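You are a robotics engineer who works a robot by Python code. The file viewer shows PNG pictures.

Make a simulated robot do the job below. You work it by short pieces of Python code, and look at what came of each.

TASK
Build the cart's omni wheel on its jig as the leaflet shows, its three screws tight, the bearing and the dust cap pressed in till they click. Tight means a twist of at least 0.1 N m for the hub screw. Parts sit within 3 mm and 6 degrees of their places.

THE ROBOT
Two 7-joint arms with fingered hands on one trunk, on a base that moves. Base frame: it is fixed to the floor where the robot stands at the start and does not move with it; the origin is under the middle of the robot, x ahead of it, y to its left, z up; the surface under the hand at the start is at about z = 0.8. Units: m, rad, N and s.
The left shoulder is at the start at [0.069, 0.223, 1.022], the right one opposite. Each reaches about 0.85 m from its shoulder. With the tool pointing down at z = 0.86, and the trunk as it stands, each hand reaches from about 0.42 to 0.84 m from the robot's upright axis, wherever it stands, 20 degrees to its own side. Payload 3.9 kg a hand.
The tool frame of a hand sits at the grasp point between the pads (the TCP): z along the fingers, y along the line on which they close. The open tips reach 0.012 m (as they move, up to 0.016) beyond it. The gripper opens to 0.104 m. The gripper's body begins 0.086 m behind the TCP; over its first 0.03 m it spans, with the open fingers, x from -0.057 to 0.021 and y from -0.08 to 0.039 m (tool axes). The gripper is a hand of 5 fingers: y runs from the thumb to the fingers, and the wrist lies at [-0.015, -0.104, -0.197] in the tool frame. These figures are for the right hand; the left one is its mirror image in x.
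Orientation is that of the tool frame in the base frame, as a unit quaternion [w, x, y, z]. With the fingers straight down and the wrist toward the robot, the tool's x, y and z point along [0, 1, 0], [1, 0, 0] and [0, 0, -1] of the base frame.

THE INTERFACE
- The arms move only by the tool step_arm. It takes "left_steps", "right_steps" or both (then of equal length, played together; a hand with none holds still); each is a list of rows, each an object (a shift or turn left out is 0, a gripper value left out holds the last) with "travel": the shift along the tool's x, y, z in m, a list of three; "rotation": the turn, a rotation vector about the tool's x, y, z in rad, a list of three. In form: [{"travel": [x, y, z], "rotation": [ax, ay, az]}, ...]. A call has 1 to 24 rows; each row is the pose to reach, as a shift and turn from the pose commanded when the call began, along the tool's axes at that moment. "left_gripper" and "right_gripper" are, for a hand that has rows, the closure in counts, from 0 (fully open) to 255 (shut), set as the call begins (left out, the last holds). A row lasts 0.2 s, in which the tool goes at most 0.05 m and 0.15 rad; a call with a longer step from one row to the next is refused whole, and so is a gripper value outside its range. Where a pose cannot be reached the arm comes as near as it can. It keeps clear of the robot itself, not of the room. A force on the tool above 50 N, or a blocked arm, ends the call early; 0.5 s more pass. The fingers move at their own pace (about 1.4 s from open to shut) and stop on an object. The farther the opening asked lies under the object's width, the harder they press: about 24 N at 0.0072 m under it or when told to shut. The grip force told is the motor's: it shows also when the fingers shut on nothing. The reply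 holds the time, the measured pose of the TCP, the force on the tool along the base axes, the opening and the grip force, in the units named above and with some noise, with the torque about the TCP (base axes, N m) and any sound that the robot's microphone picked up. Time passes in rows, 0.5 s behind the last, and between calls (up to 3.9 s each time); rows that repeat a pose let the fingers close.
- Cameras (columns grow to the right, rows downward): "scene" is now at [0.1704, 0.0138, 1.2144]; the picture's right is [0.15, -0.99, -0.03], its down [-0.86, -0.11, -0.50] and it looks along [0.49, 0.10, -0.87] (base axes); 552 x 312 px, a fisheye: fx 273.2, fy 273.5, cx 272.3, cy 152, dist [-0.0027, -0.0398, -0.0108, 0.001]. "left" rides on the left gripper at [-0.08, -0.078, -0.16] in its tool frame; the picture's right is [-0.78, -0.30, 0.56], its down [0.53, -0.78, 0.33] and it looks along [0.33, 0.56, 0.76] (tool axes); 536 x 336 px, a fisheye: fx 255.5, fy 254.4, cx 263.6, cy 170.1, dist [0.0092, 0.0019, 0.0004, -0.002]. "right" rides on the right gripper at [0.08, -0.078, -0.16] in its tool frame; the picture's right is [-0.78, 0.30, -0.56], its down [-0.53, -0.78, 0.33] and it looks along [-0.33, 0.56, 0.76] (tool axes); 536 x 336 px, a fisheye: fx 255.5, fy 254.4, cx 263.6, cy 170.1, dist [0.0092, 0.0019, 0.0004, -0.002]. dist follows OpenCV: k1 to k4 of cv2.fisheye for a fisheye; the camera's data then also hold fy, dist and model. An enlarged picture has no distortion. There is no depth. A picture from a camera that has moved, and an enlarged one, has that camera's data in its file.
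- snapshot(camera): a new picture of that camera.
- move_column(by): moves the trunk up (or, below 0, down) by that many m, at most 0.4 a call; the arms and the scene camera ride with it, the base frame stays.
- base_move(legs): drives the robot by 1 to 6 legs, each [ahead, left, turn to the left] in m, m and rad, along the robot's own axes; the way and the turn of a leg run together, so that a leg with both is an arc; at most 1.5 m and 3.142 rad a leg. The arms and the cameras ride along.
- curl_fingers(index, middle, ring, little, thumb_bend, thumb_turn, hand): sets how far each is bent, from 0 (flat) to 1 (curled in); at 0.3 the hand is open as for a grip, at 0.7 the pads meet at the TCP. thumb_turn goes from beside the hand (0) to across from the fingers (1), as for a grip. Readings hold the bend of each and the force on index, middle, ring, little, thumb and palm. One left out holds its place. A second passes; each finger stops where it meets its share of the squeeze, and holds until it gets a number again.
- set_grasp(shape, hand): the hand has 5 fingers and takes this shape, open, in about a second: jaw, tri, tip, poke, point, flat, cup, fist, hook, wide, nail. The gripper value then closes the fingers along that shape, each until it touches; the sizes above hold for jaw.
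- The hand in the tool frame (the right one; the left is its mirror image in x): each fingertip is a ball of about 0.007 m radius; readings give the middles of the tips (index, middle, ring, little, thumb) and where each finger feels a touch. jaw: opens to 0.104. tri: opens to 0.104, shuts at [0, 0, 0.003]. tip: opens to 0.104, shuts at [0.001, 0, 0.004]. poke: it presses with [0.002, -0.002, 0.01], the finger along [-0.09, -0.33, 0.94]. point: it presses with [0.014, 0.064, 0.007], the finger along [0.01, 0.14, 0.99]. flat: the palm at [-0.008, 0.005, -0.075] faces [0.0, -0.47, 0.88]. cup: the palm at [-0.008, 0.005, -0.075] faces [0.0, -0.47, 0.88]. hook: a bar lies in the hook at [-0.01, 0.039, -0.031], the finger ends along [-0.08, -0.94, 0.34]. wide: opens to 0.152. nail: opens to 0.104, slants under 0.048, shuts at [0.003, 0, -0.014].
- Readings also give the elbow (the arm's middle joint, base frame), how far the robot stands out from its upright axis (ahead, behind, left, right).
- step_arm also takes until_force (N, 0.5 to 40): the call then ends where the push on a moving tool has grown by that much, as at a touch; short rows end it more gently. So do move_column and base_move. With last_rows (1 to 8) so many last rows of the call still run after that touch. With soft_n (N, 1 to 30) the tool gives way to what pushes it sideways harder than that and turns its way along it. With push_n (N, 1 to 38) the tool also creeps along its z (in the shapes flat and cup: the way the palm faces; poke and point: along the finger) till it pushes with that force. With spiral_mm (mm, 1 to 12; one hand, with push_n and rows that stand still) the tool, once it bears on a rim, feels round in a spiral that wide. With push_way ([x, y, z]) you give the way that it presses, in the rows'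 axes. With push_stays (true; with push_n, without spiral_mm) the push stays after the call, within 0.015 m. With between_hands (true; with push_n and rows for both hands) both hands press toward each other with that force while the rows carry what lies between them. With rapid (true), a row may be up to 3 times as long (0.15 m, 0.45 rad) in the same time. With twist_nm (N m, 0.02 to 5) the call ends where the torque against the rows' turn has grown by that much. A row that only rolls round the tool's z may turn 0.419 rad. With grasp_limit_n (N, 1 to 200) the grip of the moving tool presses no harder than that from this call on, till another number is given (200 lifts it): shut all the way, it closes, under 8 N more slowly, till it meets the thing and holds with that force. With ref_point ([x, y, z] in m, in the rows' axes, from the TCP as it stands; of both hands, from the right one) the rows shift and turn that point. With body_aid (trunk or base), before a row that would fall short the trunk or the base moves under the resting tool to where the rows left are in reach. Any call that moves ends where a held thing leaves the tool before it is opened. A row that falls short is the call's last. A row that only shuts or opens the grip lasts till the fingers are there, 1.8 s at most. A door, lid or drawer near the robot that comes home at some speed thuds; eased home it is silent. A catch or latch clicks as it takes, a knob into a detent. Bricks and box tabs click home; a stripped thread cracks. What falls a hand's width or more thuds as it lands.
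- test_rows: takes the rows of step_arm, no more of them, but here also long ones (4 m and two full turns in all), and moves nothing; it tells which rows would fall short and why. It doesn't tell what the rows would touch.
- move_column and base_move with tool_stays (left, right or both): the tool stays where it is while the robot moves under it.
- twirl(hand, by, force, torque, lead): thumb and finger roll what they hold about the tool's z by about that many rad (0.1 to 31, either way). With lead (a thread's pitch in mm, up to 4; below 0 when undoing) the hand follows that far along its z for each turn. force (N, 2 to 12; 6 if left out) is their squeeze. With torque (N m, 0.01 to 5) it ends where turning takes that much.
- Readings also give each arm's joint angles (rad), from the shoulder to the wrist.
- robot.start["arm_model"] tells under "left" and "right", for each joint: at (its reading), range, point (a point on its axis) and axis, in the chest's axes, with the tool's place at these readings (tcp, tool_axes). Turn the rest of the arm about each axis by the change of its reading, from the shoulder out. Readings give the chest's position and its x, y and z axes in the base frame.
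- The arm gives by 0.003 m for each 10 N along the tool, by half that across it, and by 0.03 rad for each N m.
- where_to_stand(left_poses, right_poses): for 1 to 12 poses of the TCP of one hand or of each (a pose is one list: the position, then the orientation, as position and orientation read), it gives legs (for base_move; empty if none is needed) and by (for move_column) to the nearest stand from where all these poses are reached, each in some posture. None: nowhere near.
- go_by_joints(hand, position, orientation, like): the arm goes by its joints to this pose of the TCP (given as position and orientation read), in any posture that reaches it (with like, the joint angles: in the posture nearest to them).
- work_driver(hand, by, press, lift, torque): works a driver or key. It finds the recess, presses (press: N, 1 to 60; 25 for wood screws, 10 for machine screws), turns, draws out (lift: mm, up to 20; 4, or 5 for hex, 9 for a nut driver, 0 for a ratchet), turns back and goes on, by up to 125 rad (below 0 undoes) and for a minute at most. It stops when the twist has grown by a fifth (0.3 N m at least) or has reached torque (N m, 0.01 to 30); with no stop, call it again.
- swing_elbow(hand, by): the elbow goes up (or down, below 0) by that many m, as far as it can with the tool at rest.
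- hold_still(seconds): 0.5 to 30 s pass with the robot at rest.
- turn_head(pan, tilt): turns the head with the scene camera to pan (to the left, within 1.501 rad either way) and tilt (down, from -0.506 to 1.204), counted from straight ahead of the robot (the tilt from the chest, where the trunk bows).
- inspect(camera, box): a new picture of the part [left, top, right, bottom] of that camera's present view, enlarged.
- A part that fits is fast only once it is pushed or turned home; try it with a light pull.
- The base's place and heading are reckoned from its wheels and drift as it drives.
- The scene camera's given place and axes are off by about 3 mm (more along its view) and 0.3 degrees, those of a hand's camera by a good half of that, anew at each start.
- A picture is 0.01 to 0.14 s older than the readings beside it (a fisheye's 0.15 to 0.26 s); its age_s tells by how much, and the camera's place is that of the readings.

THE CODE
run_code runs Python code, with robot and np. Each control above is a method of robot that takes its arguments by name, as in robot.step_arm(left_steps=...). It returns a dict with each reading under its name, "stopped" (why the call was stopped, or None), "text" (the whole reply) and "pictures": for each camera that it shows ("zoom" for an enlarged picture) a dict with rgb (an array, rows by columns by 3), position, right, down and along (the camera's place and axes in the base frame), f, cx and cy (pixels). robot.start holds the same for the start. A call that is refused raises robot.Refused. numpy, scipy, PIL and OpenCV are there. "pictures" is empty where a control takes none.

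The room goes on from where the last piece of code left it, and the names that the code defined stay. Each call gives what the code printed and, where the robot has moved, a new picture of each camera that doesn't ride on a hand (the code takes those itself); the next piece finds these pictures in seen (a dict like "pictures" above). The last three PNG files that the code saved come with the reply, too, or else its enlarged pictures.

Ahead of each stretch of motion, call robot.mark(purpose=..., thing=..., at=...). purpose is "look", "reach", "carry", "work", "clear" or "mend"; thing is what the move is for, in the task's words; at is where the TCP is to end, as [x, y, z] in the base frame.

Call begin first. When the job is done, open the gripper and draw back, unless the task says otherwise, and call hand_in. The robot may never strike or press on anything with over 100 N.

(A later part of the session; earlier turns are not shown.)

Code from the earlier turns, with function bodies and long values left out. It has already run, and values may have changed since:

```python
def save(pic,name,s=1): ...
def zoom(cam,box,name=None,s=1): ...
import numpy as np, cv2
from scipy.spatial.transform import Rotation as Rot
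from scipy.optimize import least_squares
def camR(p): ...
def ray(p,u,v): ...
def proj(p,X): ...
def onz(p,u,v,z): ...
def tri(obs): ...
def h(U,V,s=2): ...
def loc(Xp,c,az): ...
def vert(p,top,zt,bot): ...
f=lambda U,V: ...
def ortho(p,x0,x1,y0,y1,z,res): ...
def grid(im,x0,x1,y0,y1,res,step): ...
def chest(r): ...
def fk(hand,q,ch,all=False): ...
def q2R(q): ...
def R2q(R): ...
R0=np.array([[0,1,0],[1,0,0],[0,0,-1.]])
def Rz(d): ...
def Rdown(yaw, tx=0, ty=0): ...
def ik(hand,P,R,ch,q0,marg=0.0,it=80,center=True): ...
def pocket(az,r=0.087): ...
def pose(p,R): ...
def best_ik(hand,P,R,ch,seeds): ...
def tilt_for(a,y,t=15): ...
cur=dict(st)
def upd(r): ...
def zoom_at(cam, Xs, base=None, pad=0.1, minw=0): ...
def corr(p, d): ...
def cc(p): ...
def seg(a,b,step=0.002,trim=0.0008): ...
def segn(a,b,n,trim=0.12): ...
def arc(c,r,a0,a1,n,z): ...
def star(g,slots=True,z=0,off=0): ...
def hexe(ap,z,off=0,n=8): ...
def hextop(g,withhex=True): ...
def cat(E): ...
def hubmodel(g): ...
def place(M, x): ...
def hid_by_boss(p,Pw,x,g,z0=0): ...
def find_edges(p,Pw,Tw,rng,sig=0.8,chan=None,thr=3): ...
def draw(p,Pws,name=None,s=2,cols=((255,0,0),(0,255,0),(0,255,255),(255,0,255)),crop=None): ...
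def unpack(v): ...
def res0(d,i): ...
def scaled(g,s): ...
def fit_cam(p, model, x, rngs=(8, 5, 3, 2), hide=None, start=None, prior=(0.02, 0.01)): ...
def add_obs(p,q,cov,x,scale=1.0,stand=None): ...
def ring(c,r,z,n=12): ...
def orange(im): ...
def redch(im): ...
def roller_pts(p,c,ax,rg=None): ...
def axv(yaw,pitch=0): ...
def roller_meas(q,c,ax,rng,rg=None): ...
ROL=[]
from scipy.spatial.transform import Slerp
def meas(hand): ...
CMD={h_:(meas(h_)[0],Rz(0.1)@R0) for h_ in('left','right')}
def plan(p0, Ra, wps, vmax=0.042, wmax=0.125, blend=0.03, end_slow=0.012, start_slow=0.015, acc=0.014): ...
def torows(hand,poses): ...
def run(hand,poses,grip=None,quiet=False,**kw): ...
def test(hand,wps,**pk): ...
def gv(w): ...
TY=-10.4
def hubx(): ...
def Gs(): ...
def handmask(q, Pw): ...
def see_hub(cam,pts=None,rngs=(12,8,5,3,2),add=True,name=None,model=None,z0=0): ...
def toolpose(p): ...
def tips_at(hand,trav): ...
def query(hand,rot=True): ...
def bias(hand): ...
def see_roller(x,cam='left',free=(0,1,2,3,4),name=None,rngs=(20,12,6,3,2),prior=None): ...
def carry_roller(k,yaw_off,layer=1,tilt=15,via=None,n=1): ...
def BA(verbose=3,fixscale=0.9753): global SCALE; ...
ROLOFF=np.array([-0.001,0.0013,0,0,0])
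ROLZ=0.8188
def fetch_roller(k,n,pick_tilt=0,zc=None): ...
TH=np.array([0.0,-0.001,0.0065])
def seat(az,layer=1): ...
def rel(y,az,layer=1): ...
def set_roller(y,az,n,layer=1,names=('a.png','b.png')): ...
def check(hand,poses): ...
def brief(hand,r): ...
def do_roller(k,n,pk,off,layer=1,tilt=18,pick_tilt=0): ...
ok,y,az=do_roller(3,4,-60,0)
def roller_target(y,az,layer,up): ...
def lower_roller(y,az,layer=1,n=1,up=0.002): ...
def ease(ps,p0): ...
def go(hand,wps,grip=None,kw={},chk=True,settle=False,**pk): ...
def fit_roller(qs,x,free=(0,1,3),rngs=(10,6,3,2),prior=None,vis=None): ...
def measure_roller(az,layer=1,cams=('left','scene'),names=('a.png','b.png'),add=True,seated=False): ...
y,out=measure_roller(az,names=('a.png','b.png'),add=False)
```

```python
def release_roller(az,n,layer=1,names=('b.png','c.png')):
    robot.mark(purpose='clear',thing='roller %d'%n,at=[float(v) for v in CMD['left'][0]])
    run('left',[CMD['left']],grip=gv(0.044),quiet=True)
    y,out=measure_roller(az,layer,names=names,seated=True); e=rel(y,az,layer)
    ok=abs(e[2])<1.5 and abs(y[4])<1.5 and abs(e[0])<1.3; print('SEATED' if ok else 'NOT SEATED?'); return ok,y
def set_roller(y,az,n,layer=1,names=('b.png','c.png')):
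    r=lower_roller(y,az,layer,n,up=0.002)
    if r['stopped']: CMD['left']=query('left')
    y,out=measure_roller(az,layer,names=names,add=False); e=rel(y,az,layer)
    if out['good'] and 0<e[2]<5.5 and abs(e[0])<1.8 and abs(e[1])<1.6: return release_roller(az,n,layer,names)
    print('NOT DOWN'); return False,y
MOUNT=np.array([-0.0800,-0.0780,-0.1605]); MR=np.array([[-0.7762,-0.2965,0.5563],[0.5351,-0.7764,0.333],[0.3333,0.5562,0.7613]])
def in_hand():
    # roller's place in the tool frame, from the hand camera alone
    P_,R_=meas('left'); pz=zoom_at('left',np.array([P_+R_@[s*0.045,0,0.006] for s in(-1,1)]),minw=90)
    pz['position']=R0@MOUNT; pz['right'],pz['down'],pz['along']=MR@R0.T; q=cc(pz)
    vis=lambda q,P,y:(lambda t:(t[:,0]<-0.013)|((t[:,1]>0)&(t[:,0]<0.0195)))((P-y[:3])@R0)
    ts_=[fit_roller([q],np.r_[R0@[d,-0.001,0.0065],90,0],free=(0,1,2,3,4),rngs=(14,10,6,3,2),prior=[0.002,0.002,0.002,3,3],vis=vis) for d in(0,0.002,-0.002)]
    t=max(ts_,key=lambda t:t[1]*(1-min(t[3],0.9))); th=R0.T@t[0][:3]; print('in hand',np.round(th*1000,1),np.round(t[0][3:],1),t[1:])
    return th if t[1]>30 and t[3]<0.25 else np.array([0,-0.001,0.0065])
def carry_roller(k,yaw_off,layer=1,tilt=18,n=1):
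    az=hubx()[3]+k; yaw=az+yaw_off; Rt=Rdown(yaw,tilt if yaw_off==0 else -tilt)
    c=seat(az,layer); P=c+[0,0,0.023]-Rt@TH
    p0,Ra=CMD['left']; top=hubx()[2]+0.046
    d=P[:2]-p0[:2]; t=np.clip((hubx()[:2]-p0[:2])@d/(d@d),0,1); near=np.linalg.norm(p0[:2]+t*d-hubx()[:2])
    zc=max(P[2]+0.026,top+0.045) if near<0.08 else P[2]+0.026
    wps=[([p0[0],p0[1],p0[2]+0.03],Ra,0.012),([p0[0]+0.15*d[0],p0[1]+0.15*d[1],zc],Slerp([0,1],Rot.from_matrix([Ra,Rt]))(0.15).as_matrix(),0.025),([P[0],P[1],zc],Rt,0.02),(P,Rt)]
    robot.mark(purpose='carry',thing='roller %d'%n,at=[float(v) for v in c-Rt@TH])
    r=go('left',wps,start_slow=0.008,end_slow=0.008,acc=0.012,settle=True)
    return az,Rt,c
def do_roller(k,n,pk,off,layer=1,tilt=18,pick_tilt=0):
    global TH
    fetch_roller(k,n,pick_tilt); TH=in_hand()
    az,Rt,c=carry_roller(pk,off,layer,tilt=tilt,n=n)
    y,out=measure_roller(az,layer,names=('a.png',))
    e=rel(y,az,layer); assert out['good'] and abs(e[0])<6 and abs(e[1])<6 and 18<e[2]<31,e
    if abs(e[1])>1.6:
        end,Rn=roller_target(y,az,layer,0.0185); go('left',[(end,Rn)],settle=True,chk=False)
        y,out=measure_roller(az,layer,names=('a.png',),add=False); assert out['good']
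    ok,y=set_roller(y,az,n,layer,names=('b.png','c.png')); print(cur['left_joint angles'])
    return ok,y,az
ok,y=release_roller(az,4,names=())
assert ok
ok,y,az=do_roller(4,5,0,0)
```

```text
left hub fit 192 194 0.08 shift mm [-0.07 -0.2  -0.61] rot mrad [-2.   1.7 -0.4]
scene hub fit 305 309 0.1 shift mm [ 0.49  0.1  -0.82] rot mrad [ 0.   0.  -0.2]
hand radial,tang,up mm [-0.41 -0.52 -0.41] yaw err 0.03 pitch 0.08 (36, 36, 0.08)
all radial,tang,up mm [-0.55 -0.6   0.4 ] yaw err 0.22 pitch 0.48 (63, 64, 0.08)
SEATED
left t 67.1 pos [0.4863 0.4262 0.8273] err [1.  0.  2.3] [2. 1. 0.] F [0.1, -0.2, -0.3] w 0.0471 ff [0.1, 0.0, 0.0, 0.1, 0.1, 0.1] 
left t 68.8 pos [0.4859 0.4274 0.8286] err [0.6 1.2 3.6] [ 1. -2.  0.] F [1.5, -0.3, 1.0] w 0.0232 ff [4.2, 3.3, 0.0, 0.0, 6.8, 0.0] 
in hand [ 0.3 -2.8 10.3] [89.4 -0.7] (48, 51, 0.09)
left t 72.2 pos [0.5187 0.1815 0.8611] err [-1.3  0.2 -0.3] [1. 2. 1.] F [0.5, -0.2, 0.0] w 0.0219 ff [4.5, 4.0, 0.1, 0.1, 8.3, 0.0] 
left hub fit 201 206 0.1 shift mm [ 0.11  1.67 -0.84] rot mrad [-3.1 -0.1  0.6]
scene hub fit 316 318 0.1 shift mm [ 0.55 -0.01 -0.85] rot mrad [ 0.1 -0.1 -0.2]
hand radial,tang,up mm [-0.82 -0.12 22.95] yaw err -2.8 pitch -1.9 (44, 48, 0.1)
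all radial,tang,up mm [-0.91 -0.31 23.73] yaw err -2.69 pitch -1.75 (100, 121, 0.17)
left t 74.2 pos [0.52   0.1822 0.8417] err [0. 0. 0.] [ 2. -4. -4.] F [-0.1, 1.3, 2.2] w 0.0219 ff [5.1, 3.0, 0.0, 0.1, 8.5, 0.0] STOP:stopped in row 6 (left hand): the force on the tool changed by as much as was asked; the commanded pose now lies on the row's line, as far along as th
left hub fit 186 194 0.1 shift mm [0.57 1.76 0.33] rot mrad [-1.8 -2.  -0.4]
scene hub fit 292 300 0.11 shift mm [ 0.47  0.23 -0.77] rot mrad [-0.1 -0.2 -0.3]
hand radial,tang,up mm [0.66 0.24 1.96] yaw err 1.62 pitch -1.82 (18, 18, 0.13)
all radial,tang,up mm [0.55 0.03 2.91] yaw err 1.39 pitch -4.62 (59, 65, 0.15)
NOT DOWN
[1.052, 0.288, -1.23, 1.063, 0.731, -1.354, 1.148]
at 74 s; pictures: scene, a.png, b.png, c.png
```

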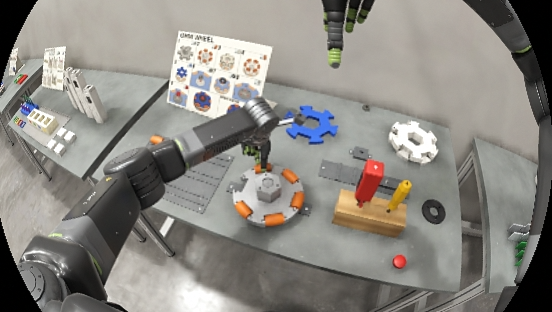

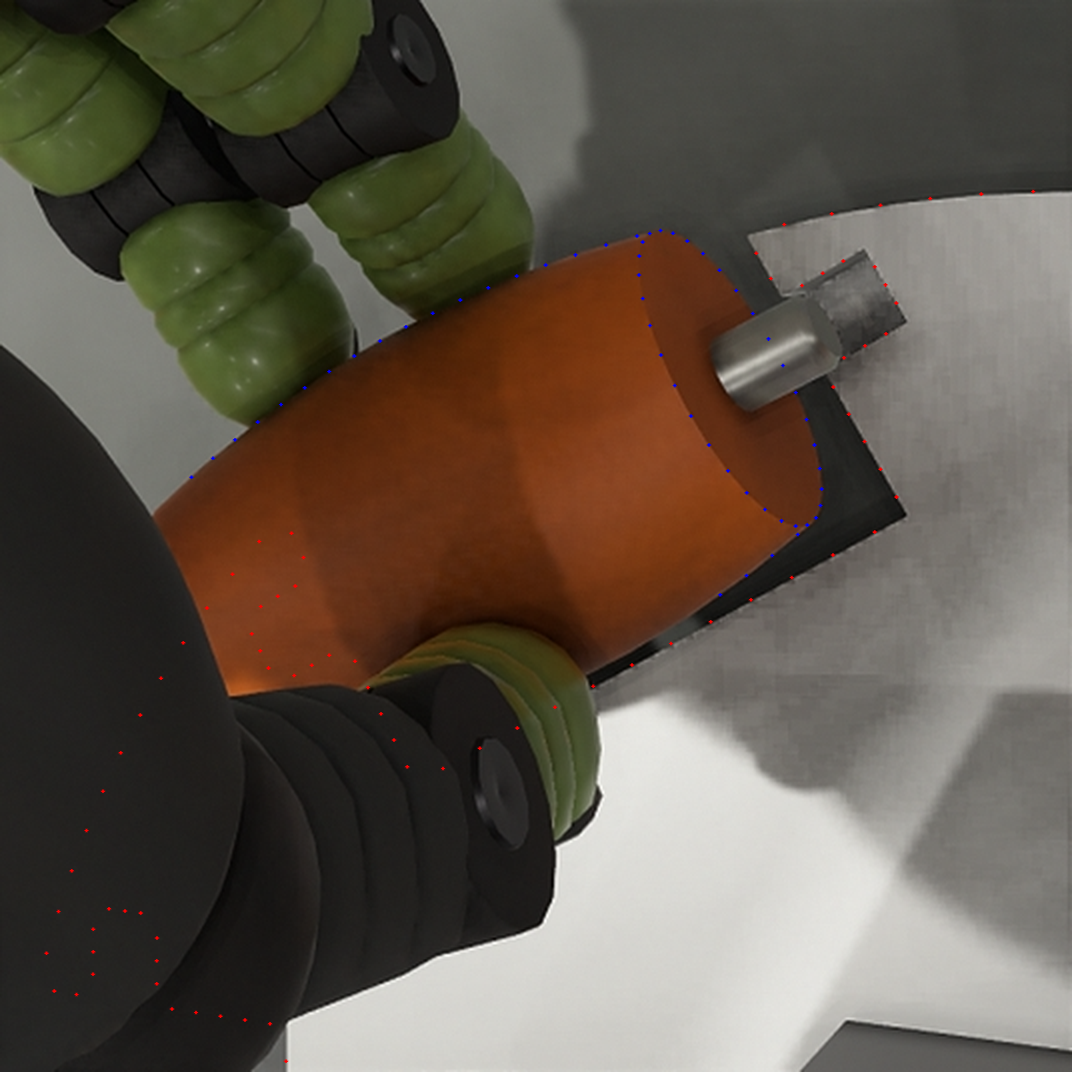

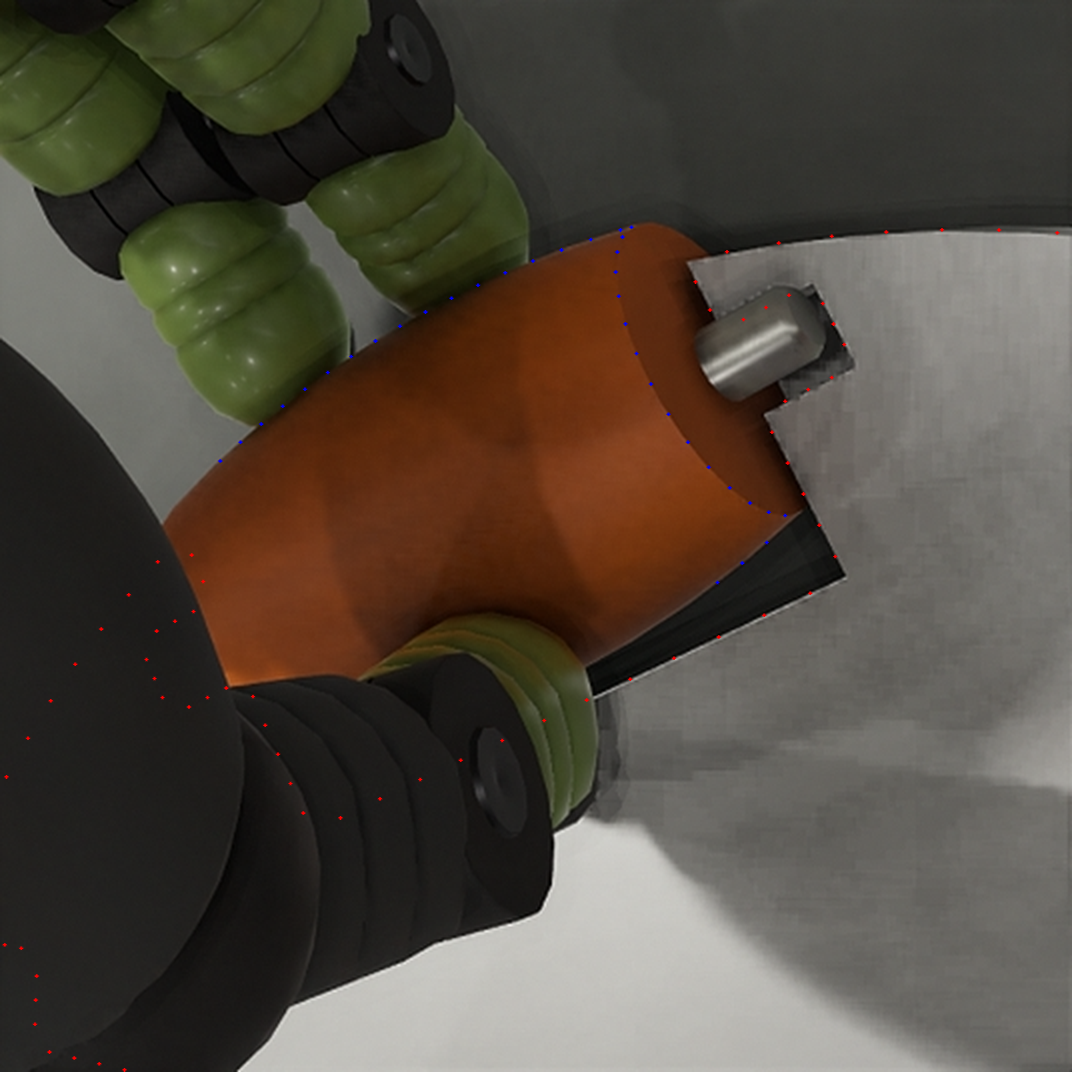

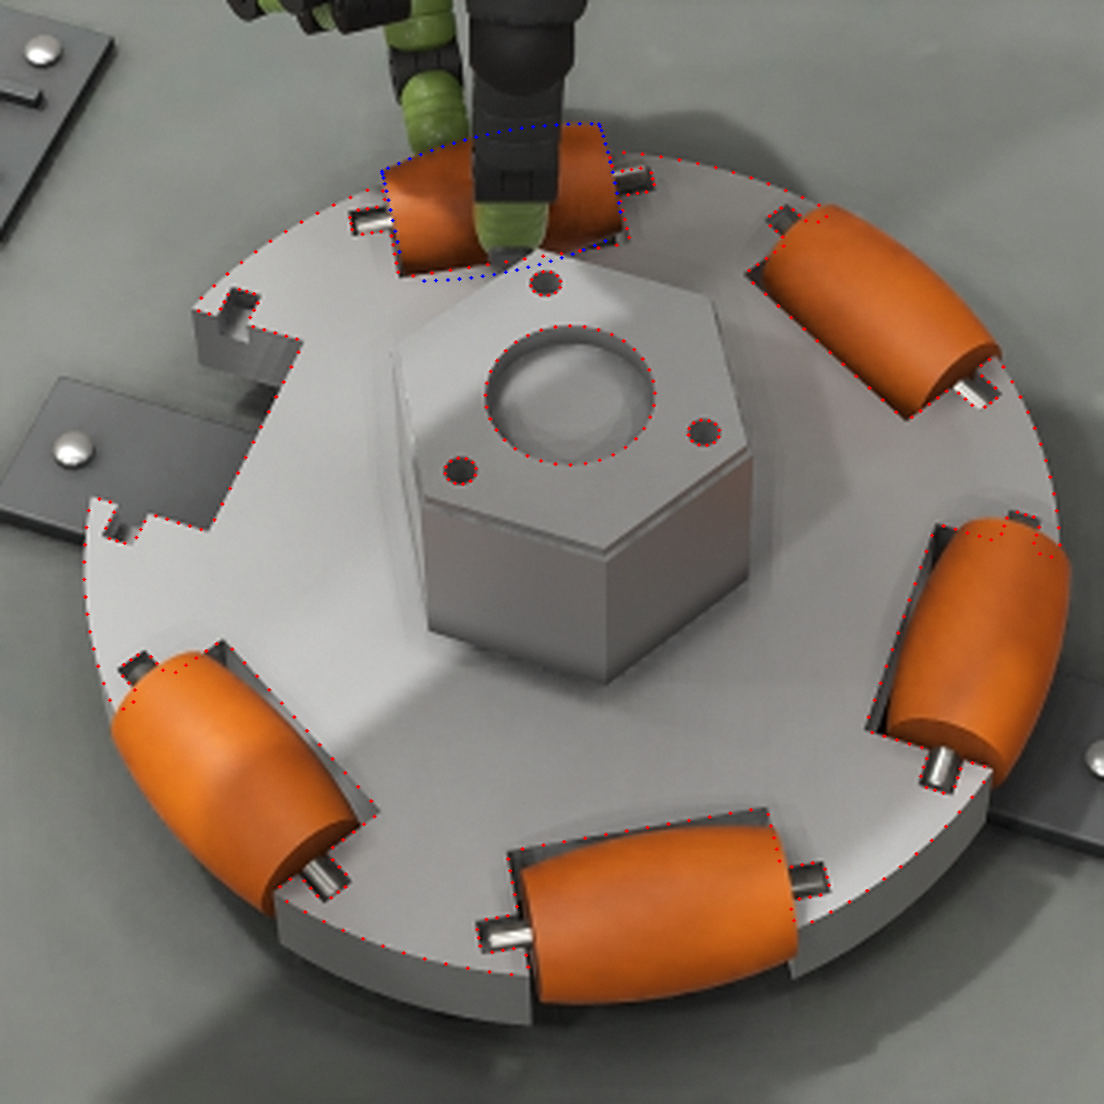

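```python
ok,y=release_roller(az,5,names=('a.png','b.png'))
print(cur['chest position'],CMD['left'][0],query('left')[0],meas('left')[0])
```

```text
left hub fit 186 188 0.08 shift mm [-0.54  0.38  0.73] rot mrad [-0.6 -0.2 -1.1]
scene hub fit 296 302 0.1 shift mm [ 0.5   0.14 -0.73] rot mrad [ 0.  -0.1 -0.3]
hand radial,tang,up mm [-0.38 -0.56 -0.65] yaw err -0.05 pitch 0.09 (35, 35, 0.06)
all radial,tang,up mm [-0.54 -0.81  0.32] yaw err 0.13 pitch 0.38 (61, 63, 0.09)
SEATED
[-0.0768, 0.0615, 1.2551] [0.5204 0.1822 0.8415] [0.5207 0.1822 0.8416] [0.5202 0.1815 0.8412]
at 76 s; pictures: scene, a.png, b.png
```

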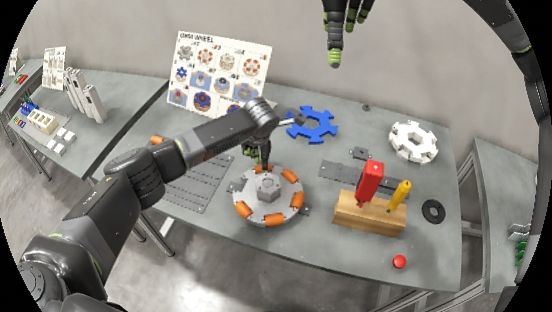

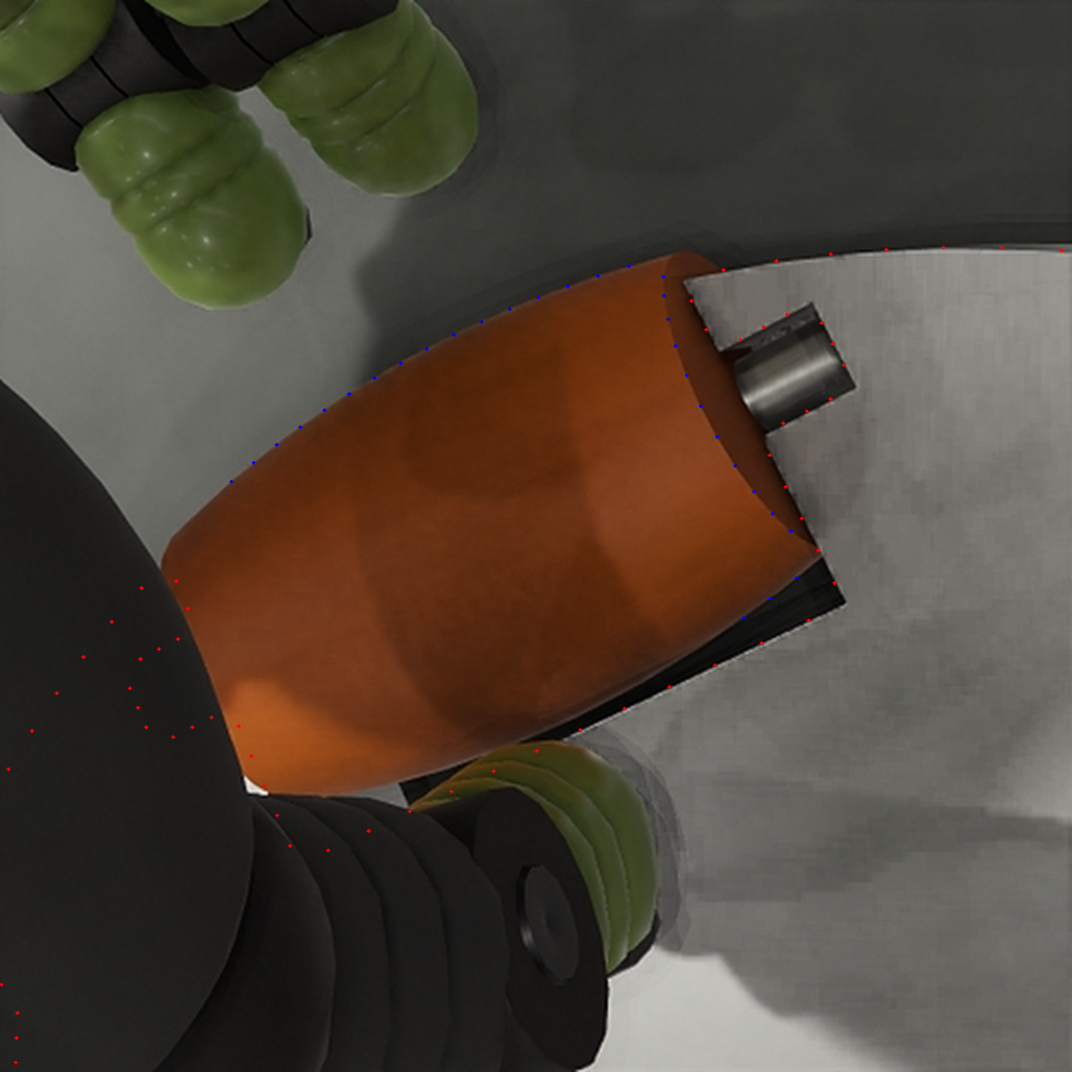

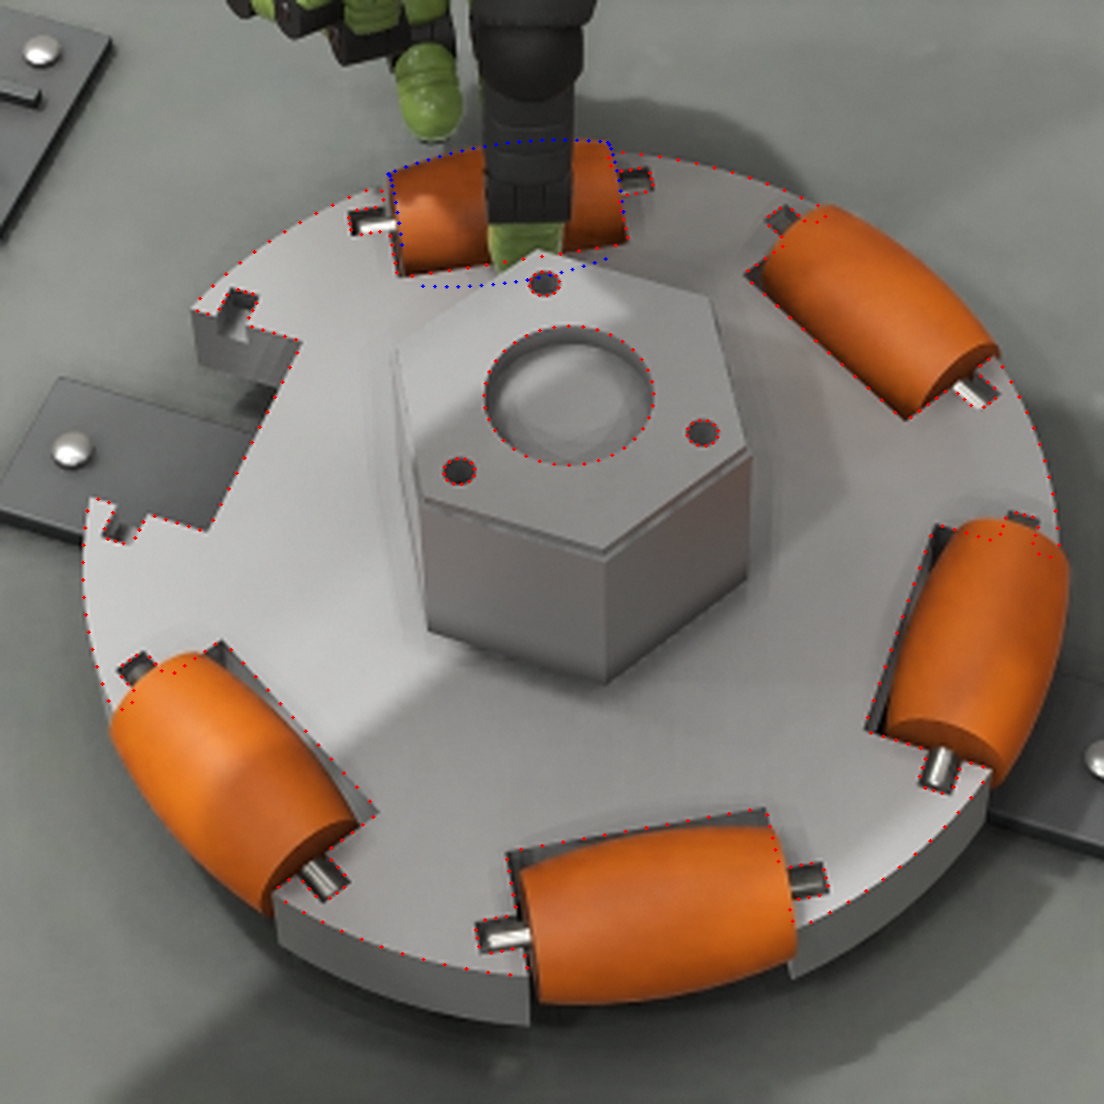

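```python
def fetch_roller(k,n,pick_tilt=0,zc=None,wps0=None):
    x=ROL[k]+ROLOFF; Rp=Rdown(TY,pick_tilt); c=np.array([x[0],x[1],ROLZ]); P=c-Rp@np.array([0,-0.001,0.0062])
    p0,Ra=CMD['left']; top=hubx()[2]+0.046; p1=p0-0.03*Ra[:,2]
    d=P[:2]-p1[:2]; t=np.clip((hubx()[:2]-p1[:2])@d/(d@d),0,1); near=np.linalg.norm(p1[:2]+t*d-hubx()[:2])
    if zc is None: zc=max(p1[2]+0.01,top+0.04) if near<0.075 else p1[2]+0.012
    sl=Slerp([0,1],Rot.from_matrix([Ra,Rp]))
    wps=wps0 if wps0 is not None else [(p1,Ra,0.012),([*(p1[:2]+0.08*d),zc],sl(0.08).as_matrix(),0.025),([*(p1[:2]+0.6*d),zc],sl(0.7).as_matrix(),0.04)]
    wps=wps+[(P-0.05*Rp[:,2],Rp,0.022),(P,Rp)]
    robot.mark(purpose='reach',thing='roller %d'%n,at=[float(v) for v in P])
    r=go('left',wps,grip=gv(0.048),start_slow=0.01,end_slow=0.005,acc=0.01)
    assert not r['stopped']
    bz=bias('left')[2]
    r=run('left',[(CMD['left'][0]-[0,0,bz if bz>0.001 else 0],CMD['left'][1])],grip=255,grasp_limit_n=10)
    ff=cur['left_finger forces']; assert 0.02<cur['left_grip_width']<0.03 and min(ff[0],ff[1],ff[4])>0.8,(ff,cur['left_grip_width'])
ok,y,az=do_roller(5,6,60,-180)
```

```text
left t 78.8 pos [0.5589 0.4147 0.8247] err [-0.3  1.8 -0.3] [0. 0. 3.] F [-0.5, -0.2, 0.4] w 0.0479 ff [0.0, 0.0, 0.1, 0.1, 0.0, 0.0] 
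left t 80.5 pos [0.5594 0.4146 0.8251] err [0.2 1.7 0.1] [ 1. -2.  3.] F [0.0, 0.2, -0.2] w 0.0288 ff [0.8, 0.6, 0.0, 0.0, 1.4, 0.0] 
Traceback (most recent call last):
  File "code38", line 16, in <module>
    ok,y,az=do_roller(5,6,60,-180)
            ~~~~~~~~~^^^^^^^^^^^^^
  File "code36", line 34, in do_roller
    fetch_roller(k,n,pick_tilt); TH=in_hand()
    ~~~~~~~~~~~~^^^^^^^^^^^^^^^
  File "code38", line 15, in fetch_roller
    ff=cur['left_finger forces']; assert 0.02<cur['left_grip_width']<0.03 and min(ff[0],ff[1],ff[4])>0.8,(ff,cur['left_grip_width'])
                                         ^^^^^^^^^^^^^^^^^^^^^^^^^^^^^^^^^^^^^^^^^^^^^^^^^^^^^^^^^^^^^^^
AssertionError: ([0.8, 0.6, 0.0, 0.0, 1.4, 0.0], 0.0288)
at 81 s; pictures: scene
```

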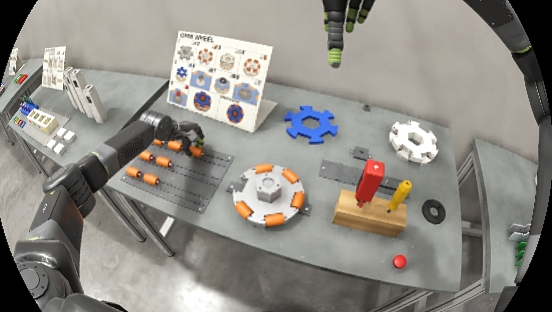

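```python
r=upd(robot.hold_still(seconds=0.5)); brief('left',r); print(cur['left_fingertips'],cur['left_finger_force'])
TH=in_hand()
```

```text
left t 81.1 pos [0.5589 0.4148 0.825 ] err [-0.3  1.9  0. ] [ 1. -2.  3.] F [-0.2, -0.5, 1.2] w 0.0252 ff [4.1, 4.5, 0.0, 0.0, 8.6, 0.0] 
[[-0.0085, 0.0189, 0.0041], [0.009, 0.0176, 0.0039], [0.0256, -0.0072, -0.0598], [0.0357, -0.0074, -0.0662], [0.0001, -0.0214, 0.0029]] 10.2
in hand [-0.3 -0.2  7.3] [89.9 -0.7] (46, 47, 0.08)
at 81 s; pictures: scene, 306_zoom.png
```

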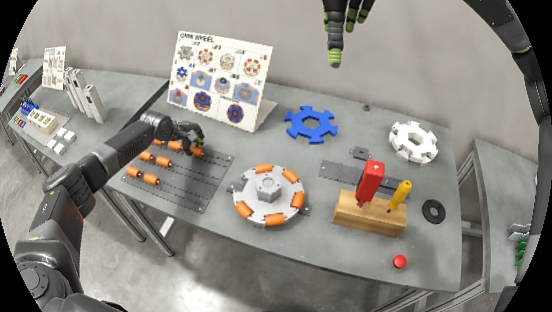

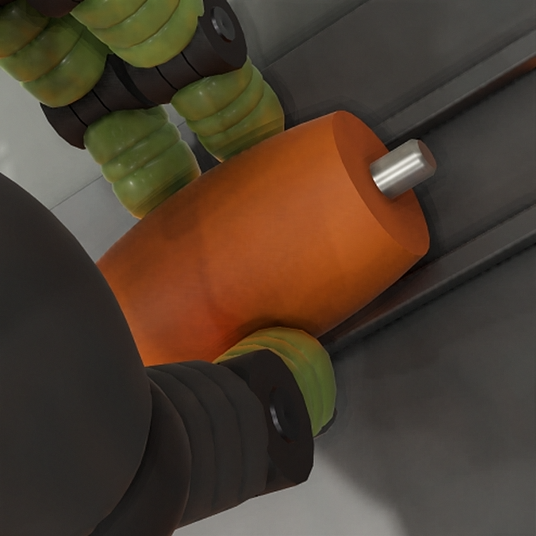

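```python
def place_roller(n,pk,off,layer=1,tilt=18):
    az,Rt,c=carry_roller(pk,off,layer,tilt=tilt,n=n)
    y,out=measure_roller(az,layer,names=('a.png',))
    e=rel(y,az,layer); assert out['good'] and abs(e[0])<6 and abs(e[1])<6 and 18<e[2]<31,e
    if abs(e[1])>1.6:
        end,Rn=roller_target(y,az,layer,0.0185); go('left',[(end,Rn)],settle=True,chk=False)
        y,out=measure_roller(az,layer,names=('a.png',),add=False); assert out['good']
    ok,y=set_roller(y,az,n,layer,names=('b.png','c.png')); print(cur['left_joint angles'])
    return ok,y,az
ok,y,az=place_roller(6,60,-180)
```

```text
left t 85.3 pos [0.4496 0.238  0.8591] err [-0.6  1.4 -0.4] [-0.  2.  1.] F [0.1, -0.4, -0.6] w 0.0245 ff [3.1, 5.3, 0.0, 0.0, 8.3, 0.0] 
left hub fit 113 135 0.09 shift mm [ 1.73 -1.65  0.37] rot mrad [-0.5 -0.3  0.5]
scene hub fit 252 266 0.1 shift mm [ 0.39  0.04 -0.82] rot mrad [-0.   0.  -0.1]
hand radial,tang,up mm [ 0.95  1.47 23.67] yaw err -1.31 pitch 0.04 (53, 54, 0.06)
all radial,tang,up mm [ 1.28  1.59 23.98] yaw err -1.26 pitch 0.04 (104, 107, 0.14)
left t 86.7 pos [0.4526 0.2365 0.8519] err [0. 0. 0.] [-2. -2. -2.] F [-0.3, 0.4, -0.1] w 0.0246 ff [3.0, 6.0, 0.0, 0.1, 8.5, 0.0] STOP:stopped in row 4 (left hand): the force on the tool changed by as much as was asked; the commanded pose now lies on the row's line, as far along as th
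left hub fit 114 131 0.07 shift mm [-1.13 -1.05 -0.28] rot mrad [ 0.5  0.7 -0.3]
scene hub fit 248 263 0.11 shift mm [ 0.75  0.09 -0.96] rot mrad [-0.2  0.1 -0.3]
hand radial,tang,up mm [ 0.78 -1.03 14.  ] yaw err 0.25 pitch 3.28 (46, 47, 0.08)
all radial,tang,up mm [ 1.26 -0.84 14.45] yaw err 0.35 pitch 3.27 (90, 94, 0.13)
NOT DOWN
[0.904, 0.506, -0.929, 0.815, 1.946, -1.435, -1.731]
at 87 s; pictures: scene, a.png, b.png, c.png
```

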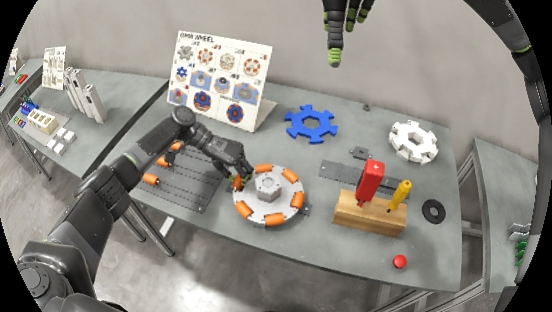

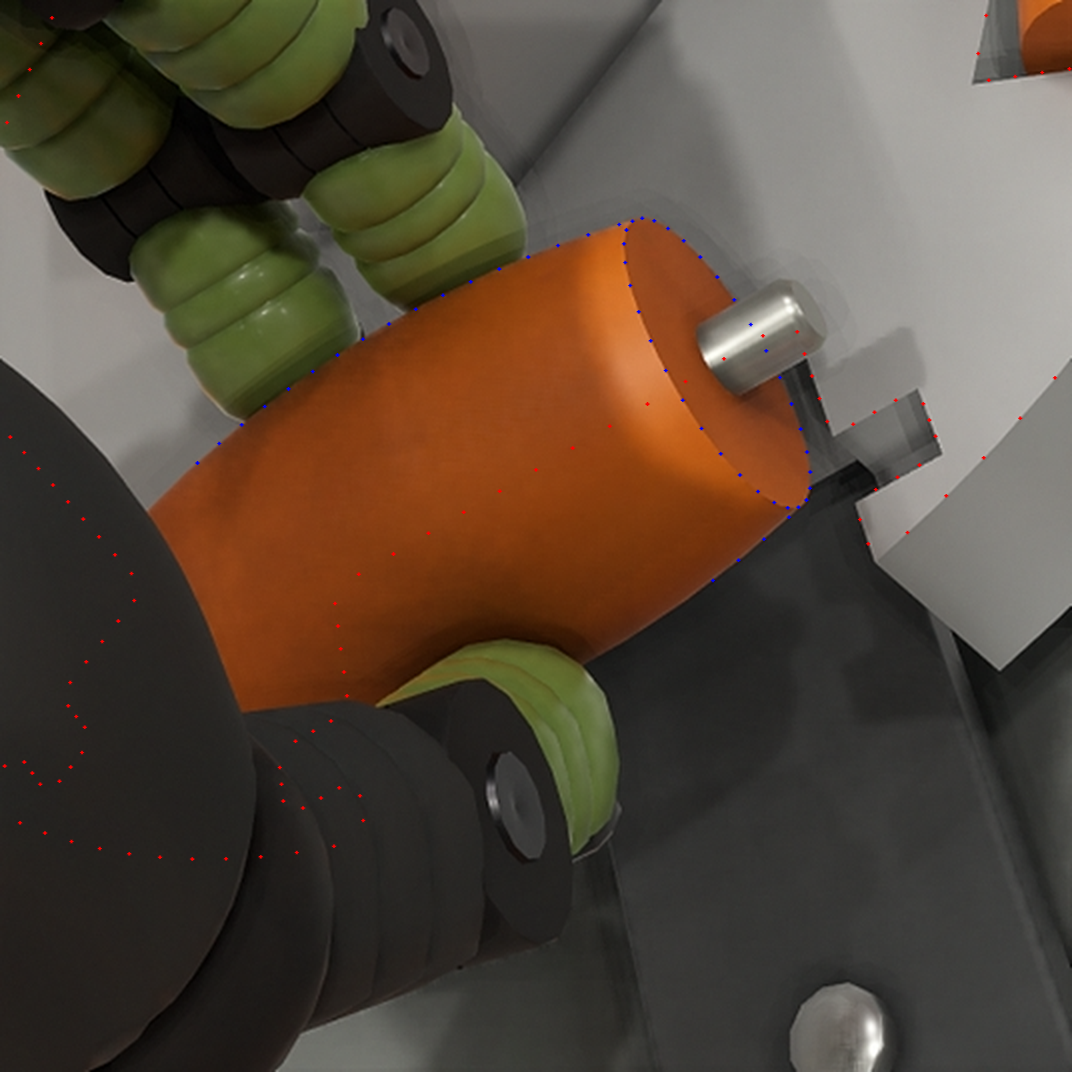

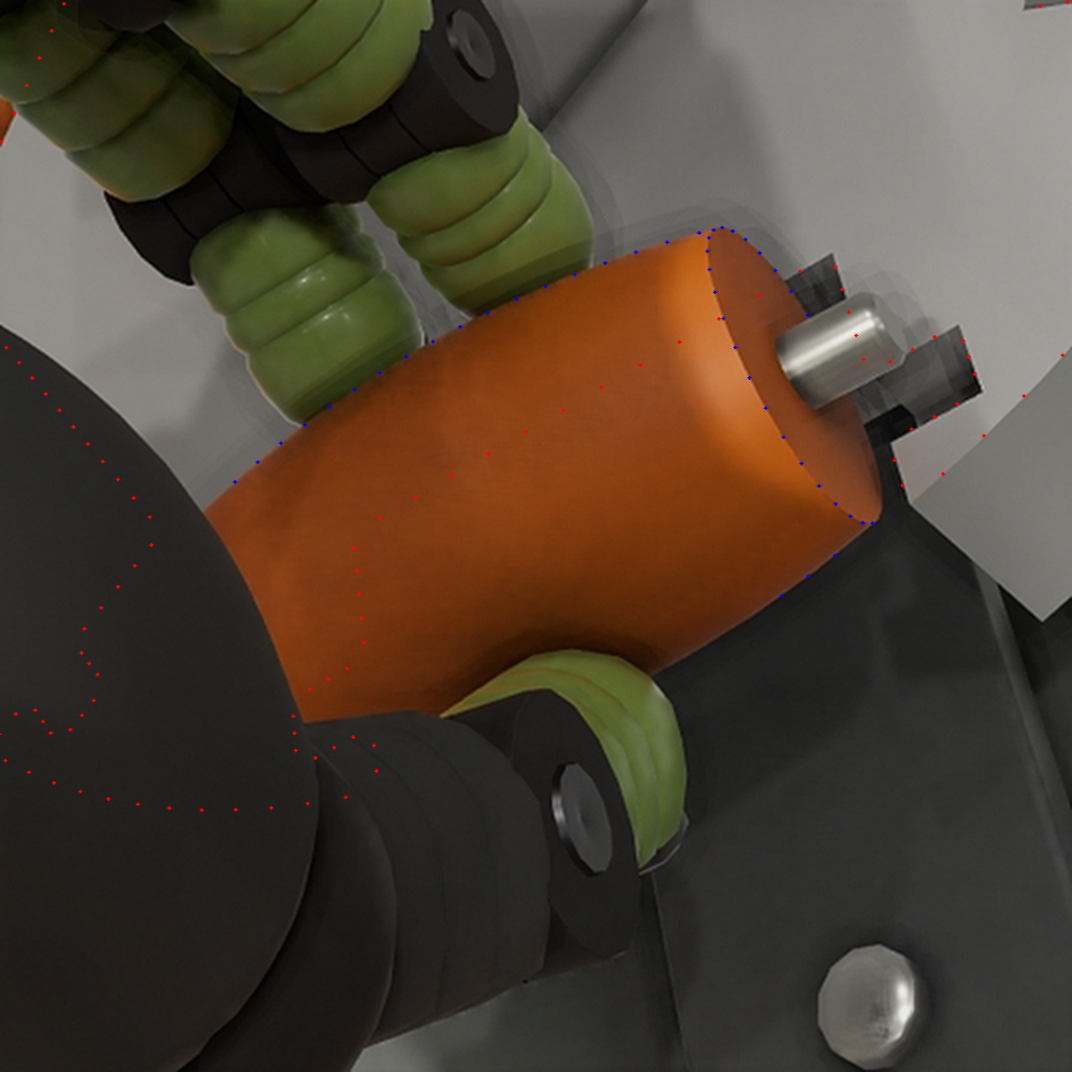

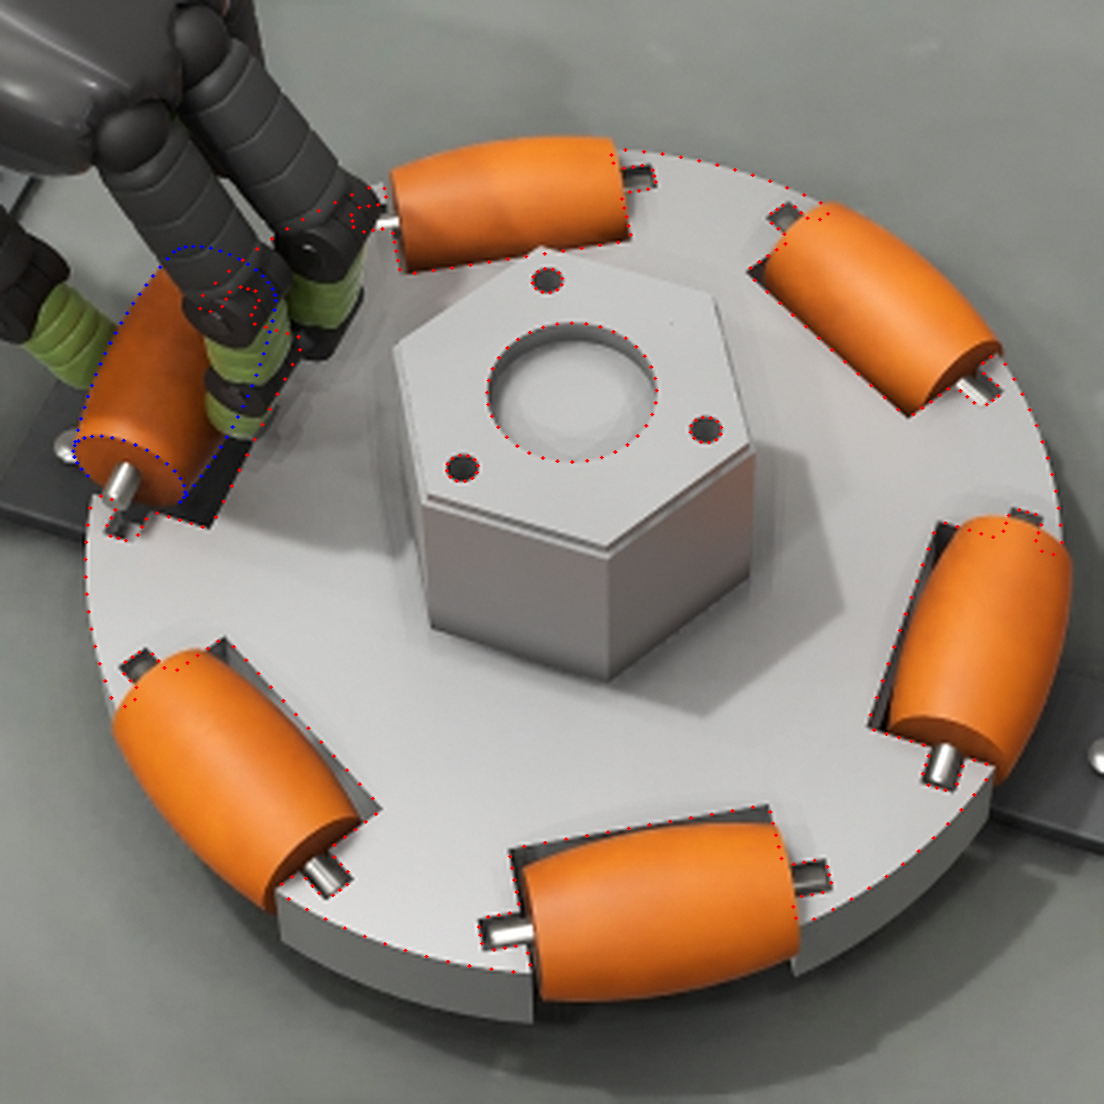

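```python
def roller_target(y,az,layer,up,damp=True,pg=1.0):
    c=seat(az,layer); p0,Ra=CMD['left']; d=c-y[:3]; dyaw=-((y[3]-az)%180-90)
    if damp:
        n_=np.linalg.norm(d[:2]); d[:2]*=1-min(0.35,0.0007/max(n_,1e-9))
    ax=axv(*y[3:]); dR=Rz(dyaw)@Rot.from_rotvec(pg*np.cross(ax,[ax[0],ax[1],0])).as_matrix(); Rn=dR@Ra
    return p0+d+[0,0,up]+Ra@TH-Rn@TH,Rn
end,Rn=roller_target(y,az,1,0.002,damp=False,pg=0.55)
robot.mark(purpose='mend',thing='roller 6',at=[float(v) for v in end])
r=go('left',[(end+[0,0,0.0155],Rn)],settle=True,chk=False)
y,out=measure_roller(az,names=('a.png',),add=False)
e=rel(y,az)
if abs(e[1])<0.9 and out['good']: ok,y=set_roller(y,az,6)
```

```text
left t 87.4 pos [0.4518 0.2338 0.853 ] err [ 0.8 -0.1 -0.2] [-5. -2.  3.] F [0.4, 0.2, -0.5] w 0.025 ff [3.3, 4.6, 0.0, 0.0, 8.0, 0.1] 
left hub fit 116 133 0.07 shift mm [-0.23 -0.42  0.06] rot mrad [-1.2  0.3 -0.6]
scene hub fit 247 264 0.1 shift mm [ 0.58 -0.07 -0.88] rot mrad [-0.1  0.3 -0.2]
hand radial,tang,up mm [-0.46 -0.74 15.72] yaw err 2.61 pitch -0.17 (47, 48, 0.08)
all radial,tang,up mm [-0.24 -0.66 15.94] yaw err 2.68 pitch -0.18 (98, 103, 0.16)
left t 88.7 pos [0.4501 0.2353 0.8392] err [-0.6  1.2 -0.1] [ 0.  5. -0.] F [-0.1, 0.1, -0.1] w 0.025 ff [2.8, 6.3, 0.0, 0.0, 8.1, 0.0] 
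left hub fit 108 130 0.09 shift mm [ 0.76 -1.22  1.27] rot mrad [-0.3 -0.4  0.5]
scene hub fit 242 256 0.11 shift mm [ 0.56  0.04 -0.85] rot mrad [ 0.1  0.2 -0.2]
hand radial,tang,up mm [-0.35 -0.25  2.87] yaw err -0.33 pitch 0.01 (39, 39, 0.06)
all radial,tang,up mm [ 0.26 -0.03  3.44] yaw err -0.31 pitch -0.05 (72, 75, 0.08)
left hub fit 109 128 0.09 shift mm [-0.11 -1.95  0.33] rot mrad [-0.6  0.   0.2]
scene hub fit 240 255 0.11 shift mm [ 0.52  0.12 -0.85] rot mrad [ 0.3 -0.1 -0.2]
hand radial,tang,up mm [-0.31  0.03 -0.08] yaw err 0.32 pitch 0.1 (36, 36, 0.11)
all radial,tang,up mm [-0.09  0.1   0.13] yaw err 0.34 pitch 0.06 (67, 72, 0.09)
SEATED
at 90 s; pictures: scene, a.png, b.png, c.png
```

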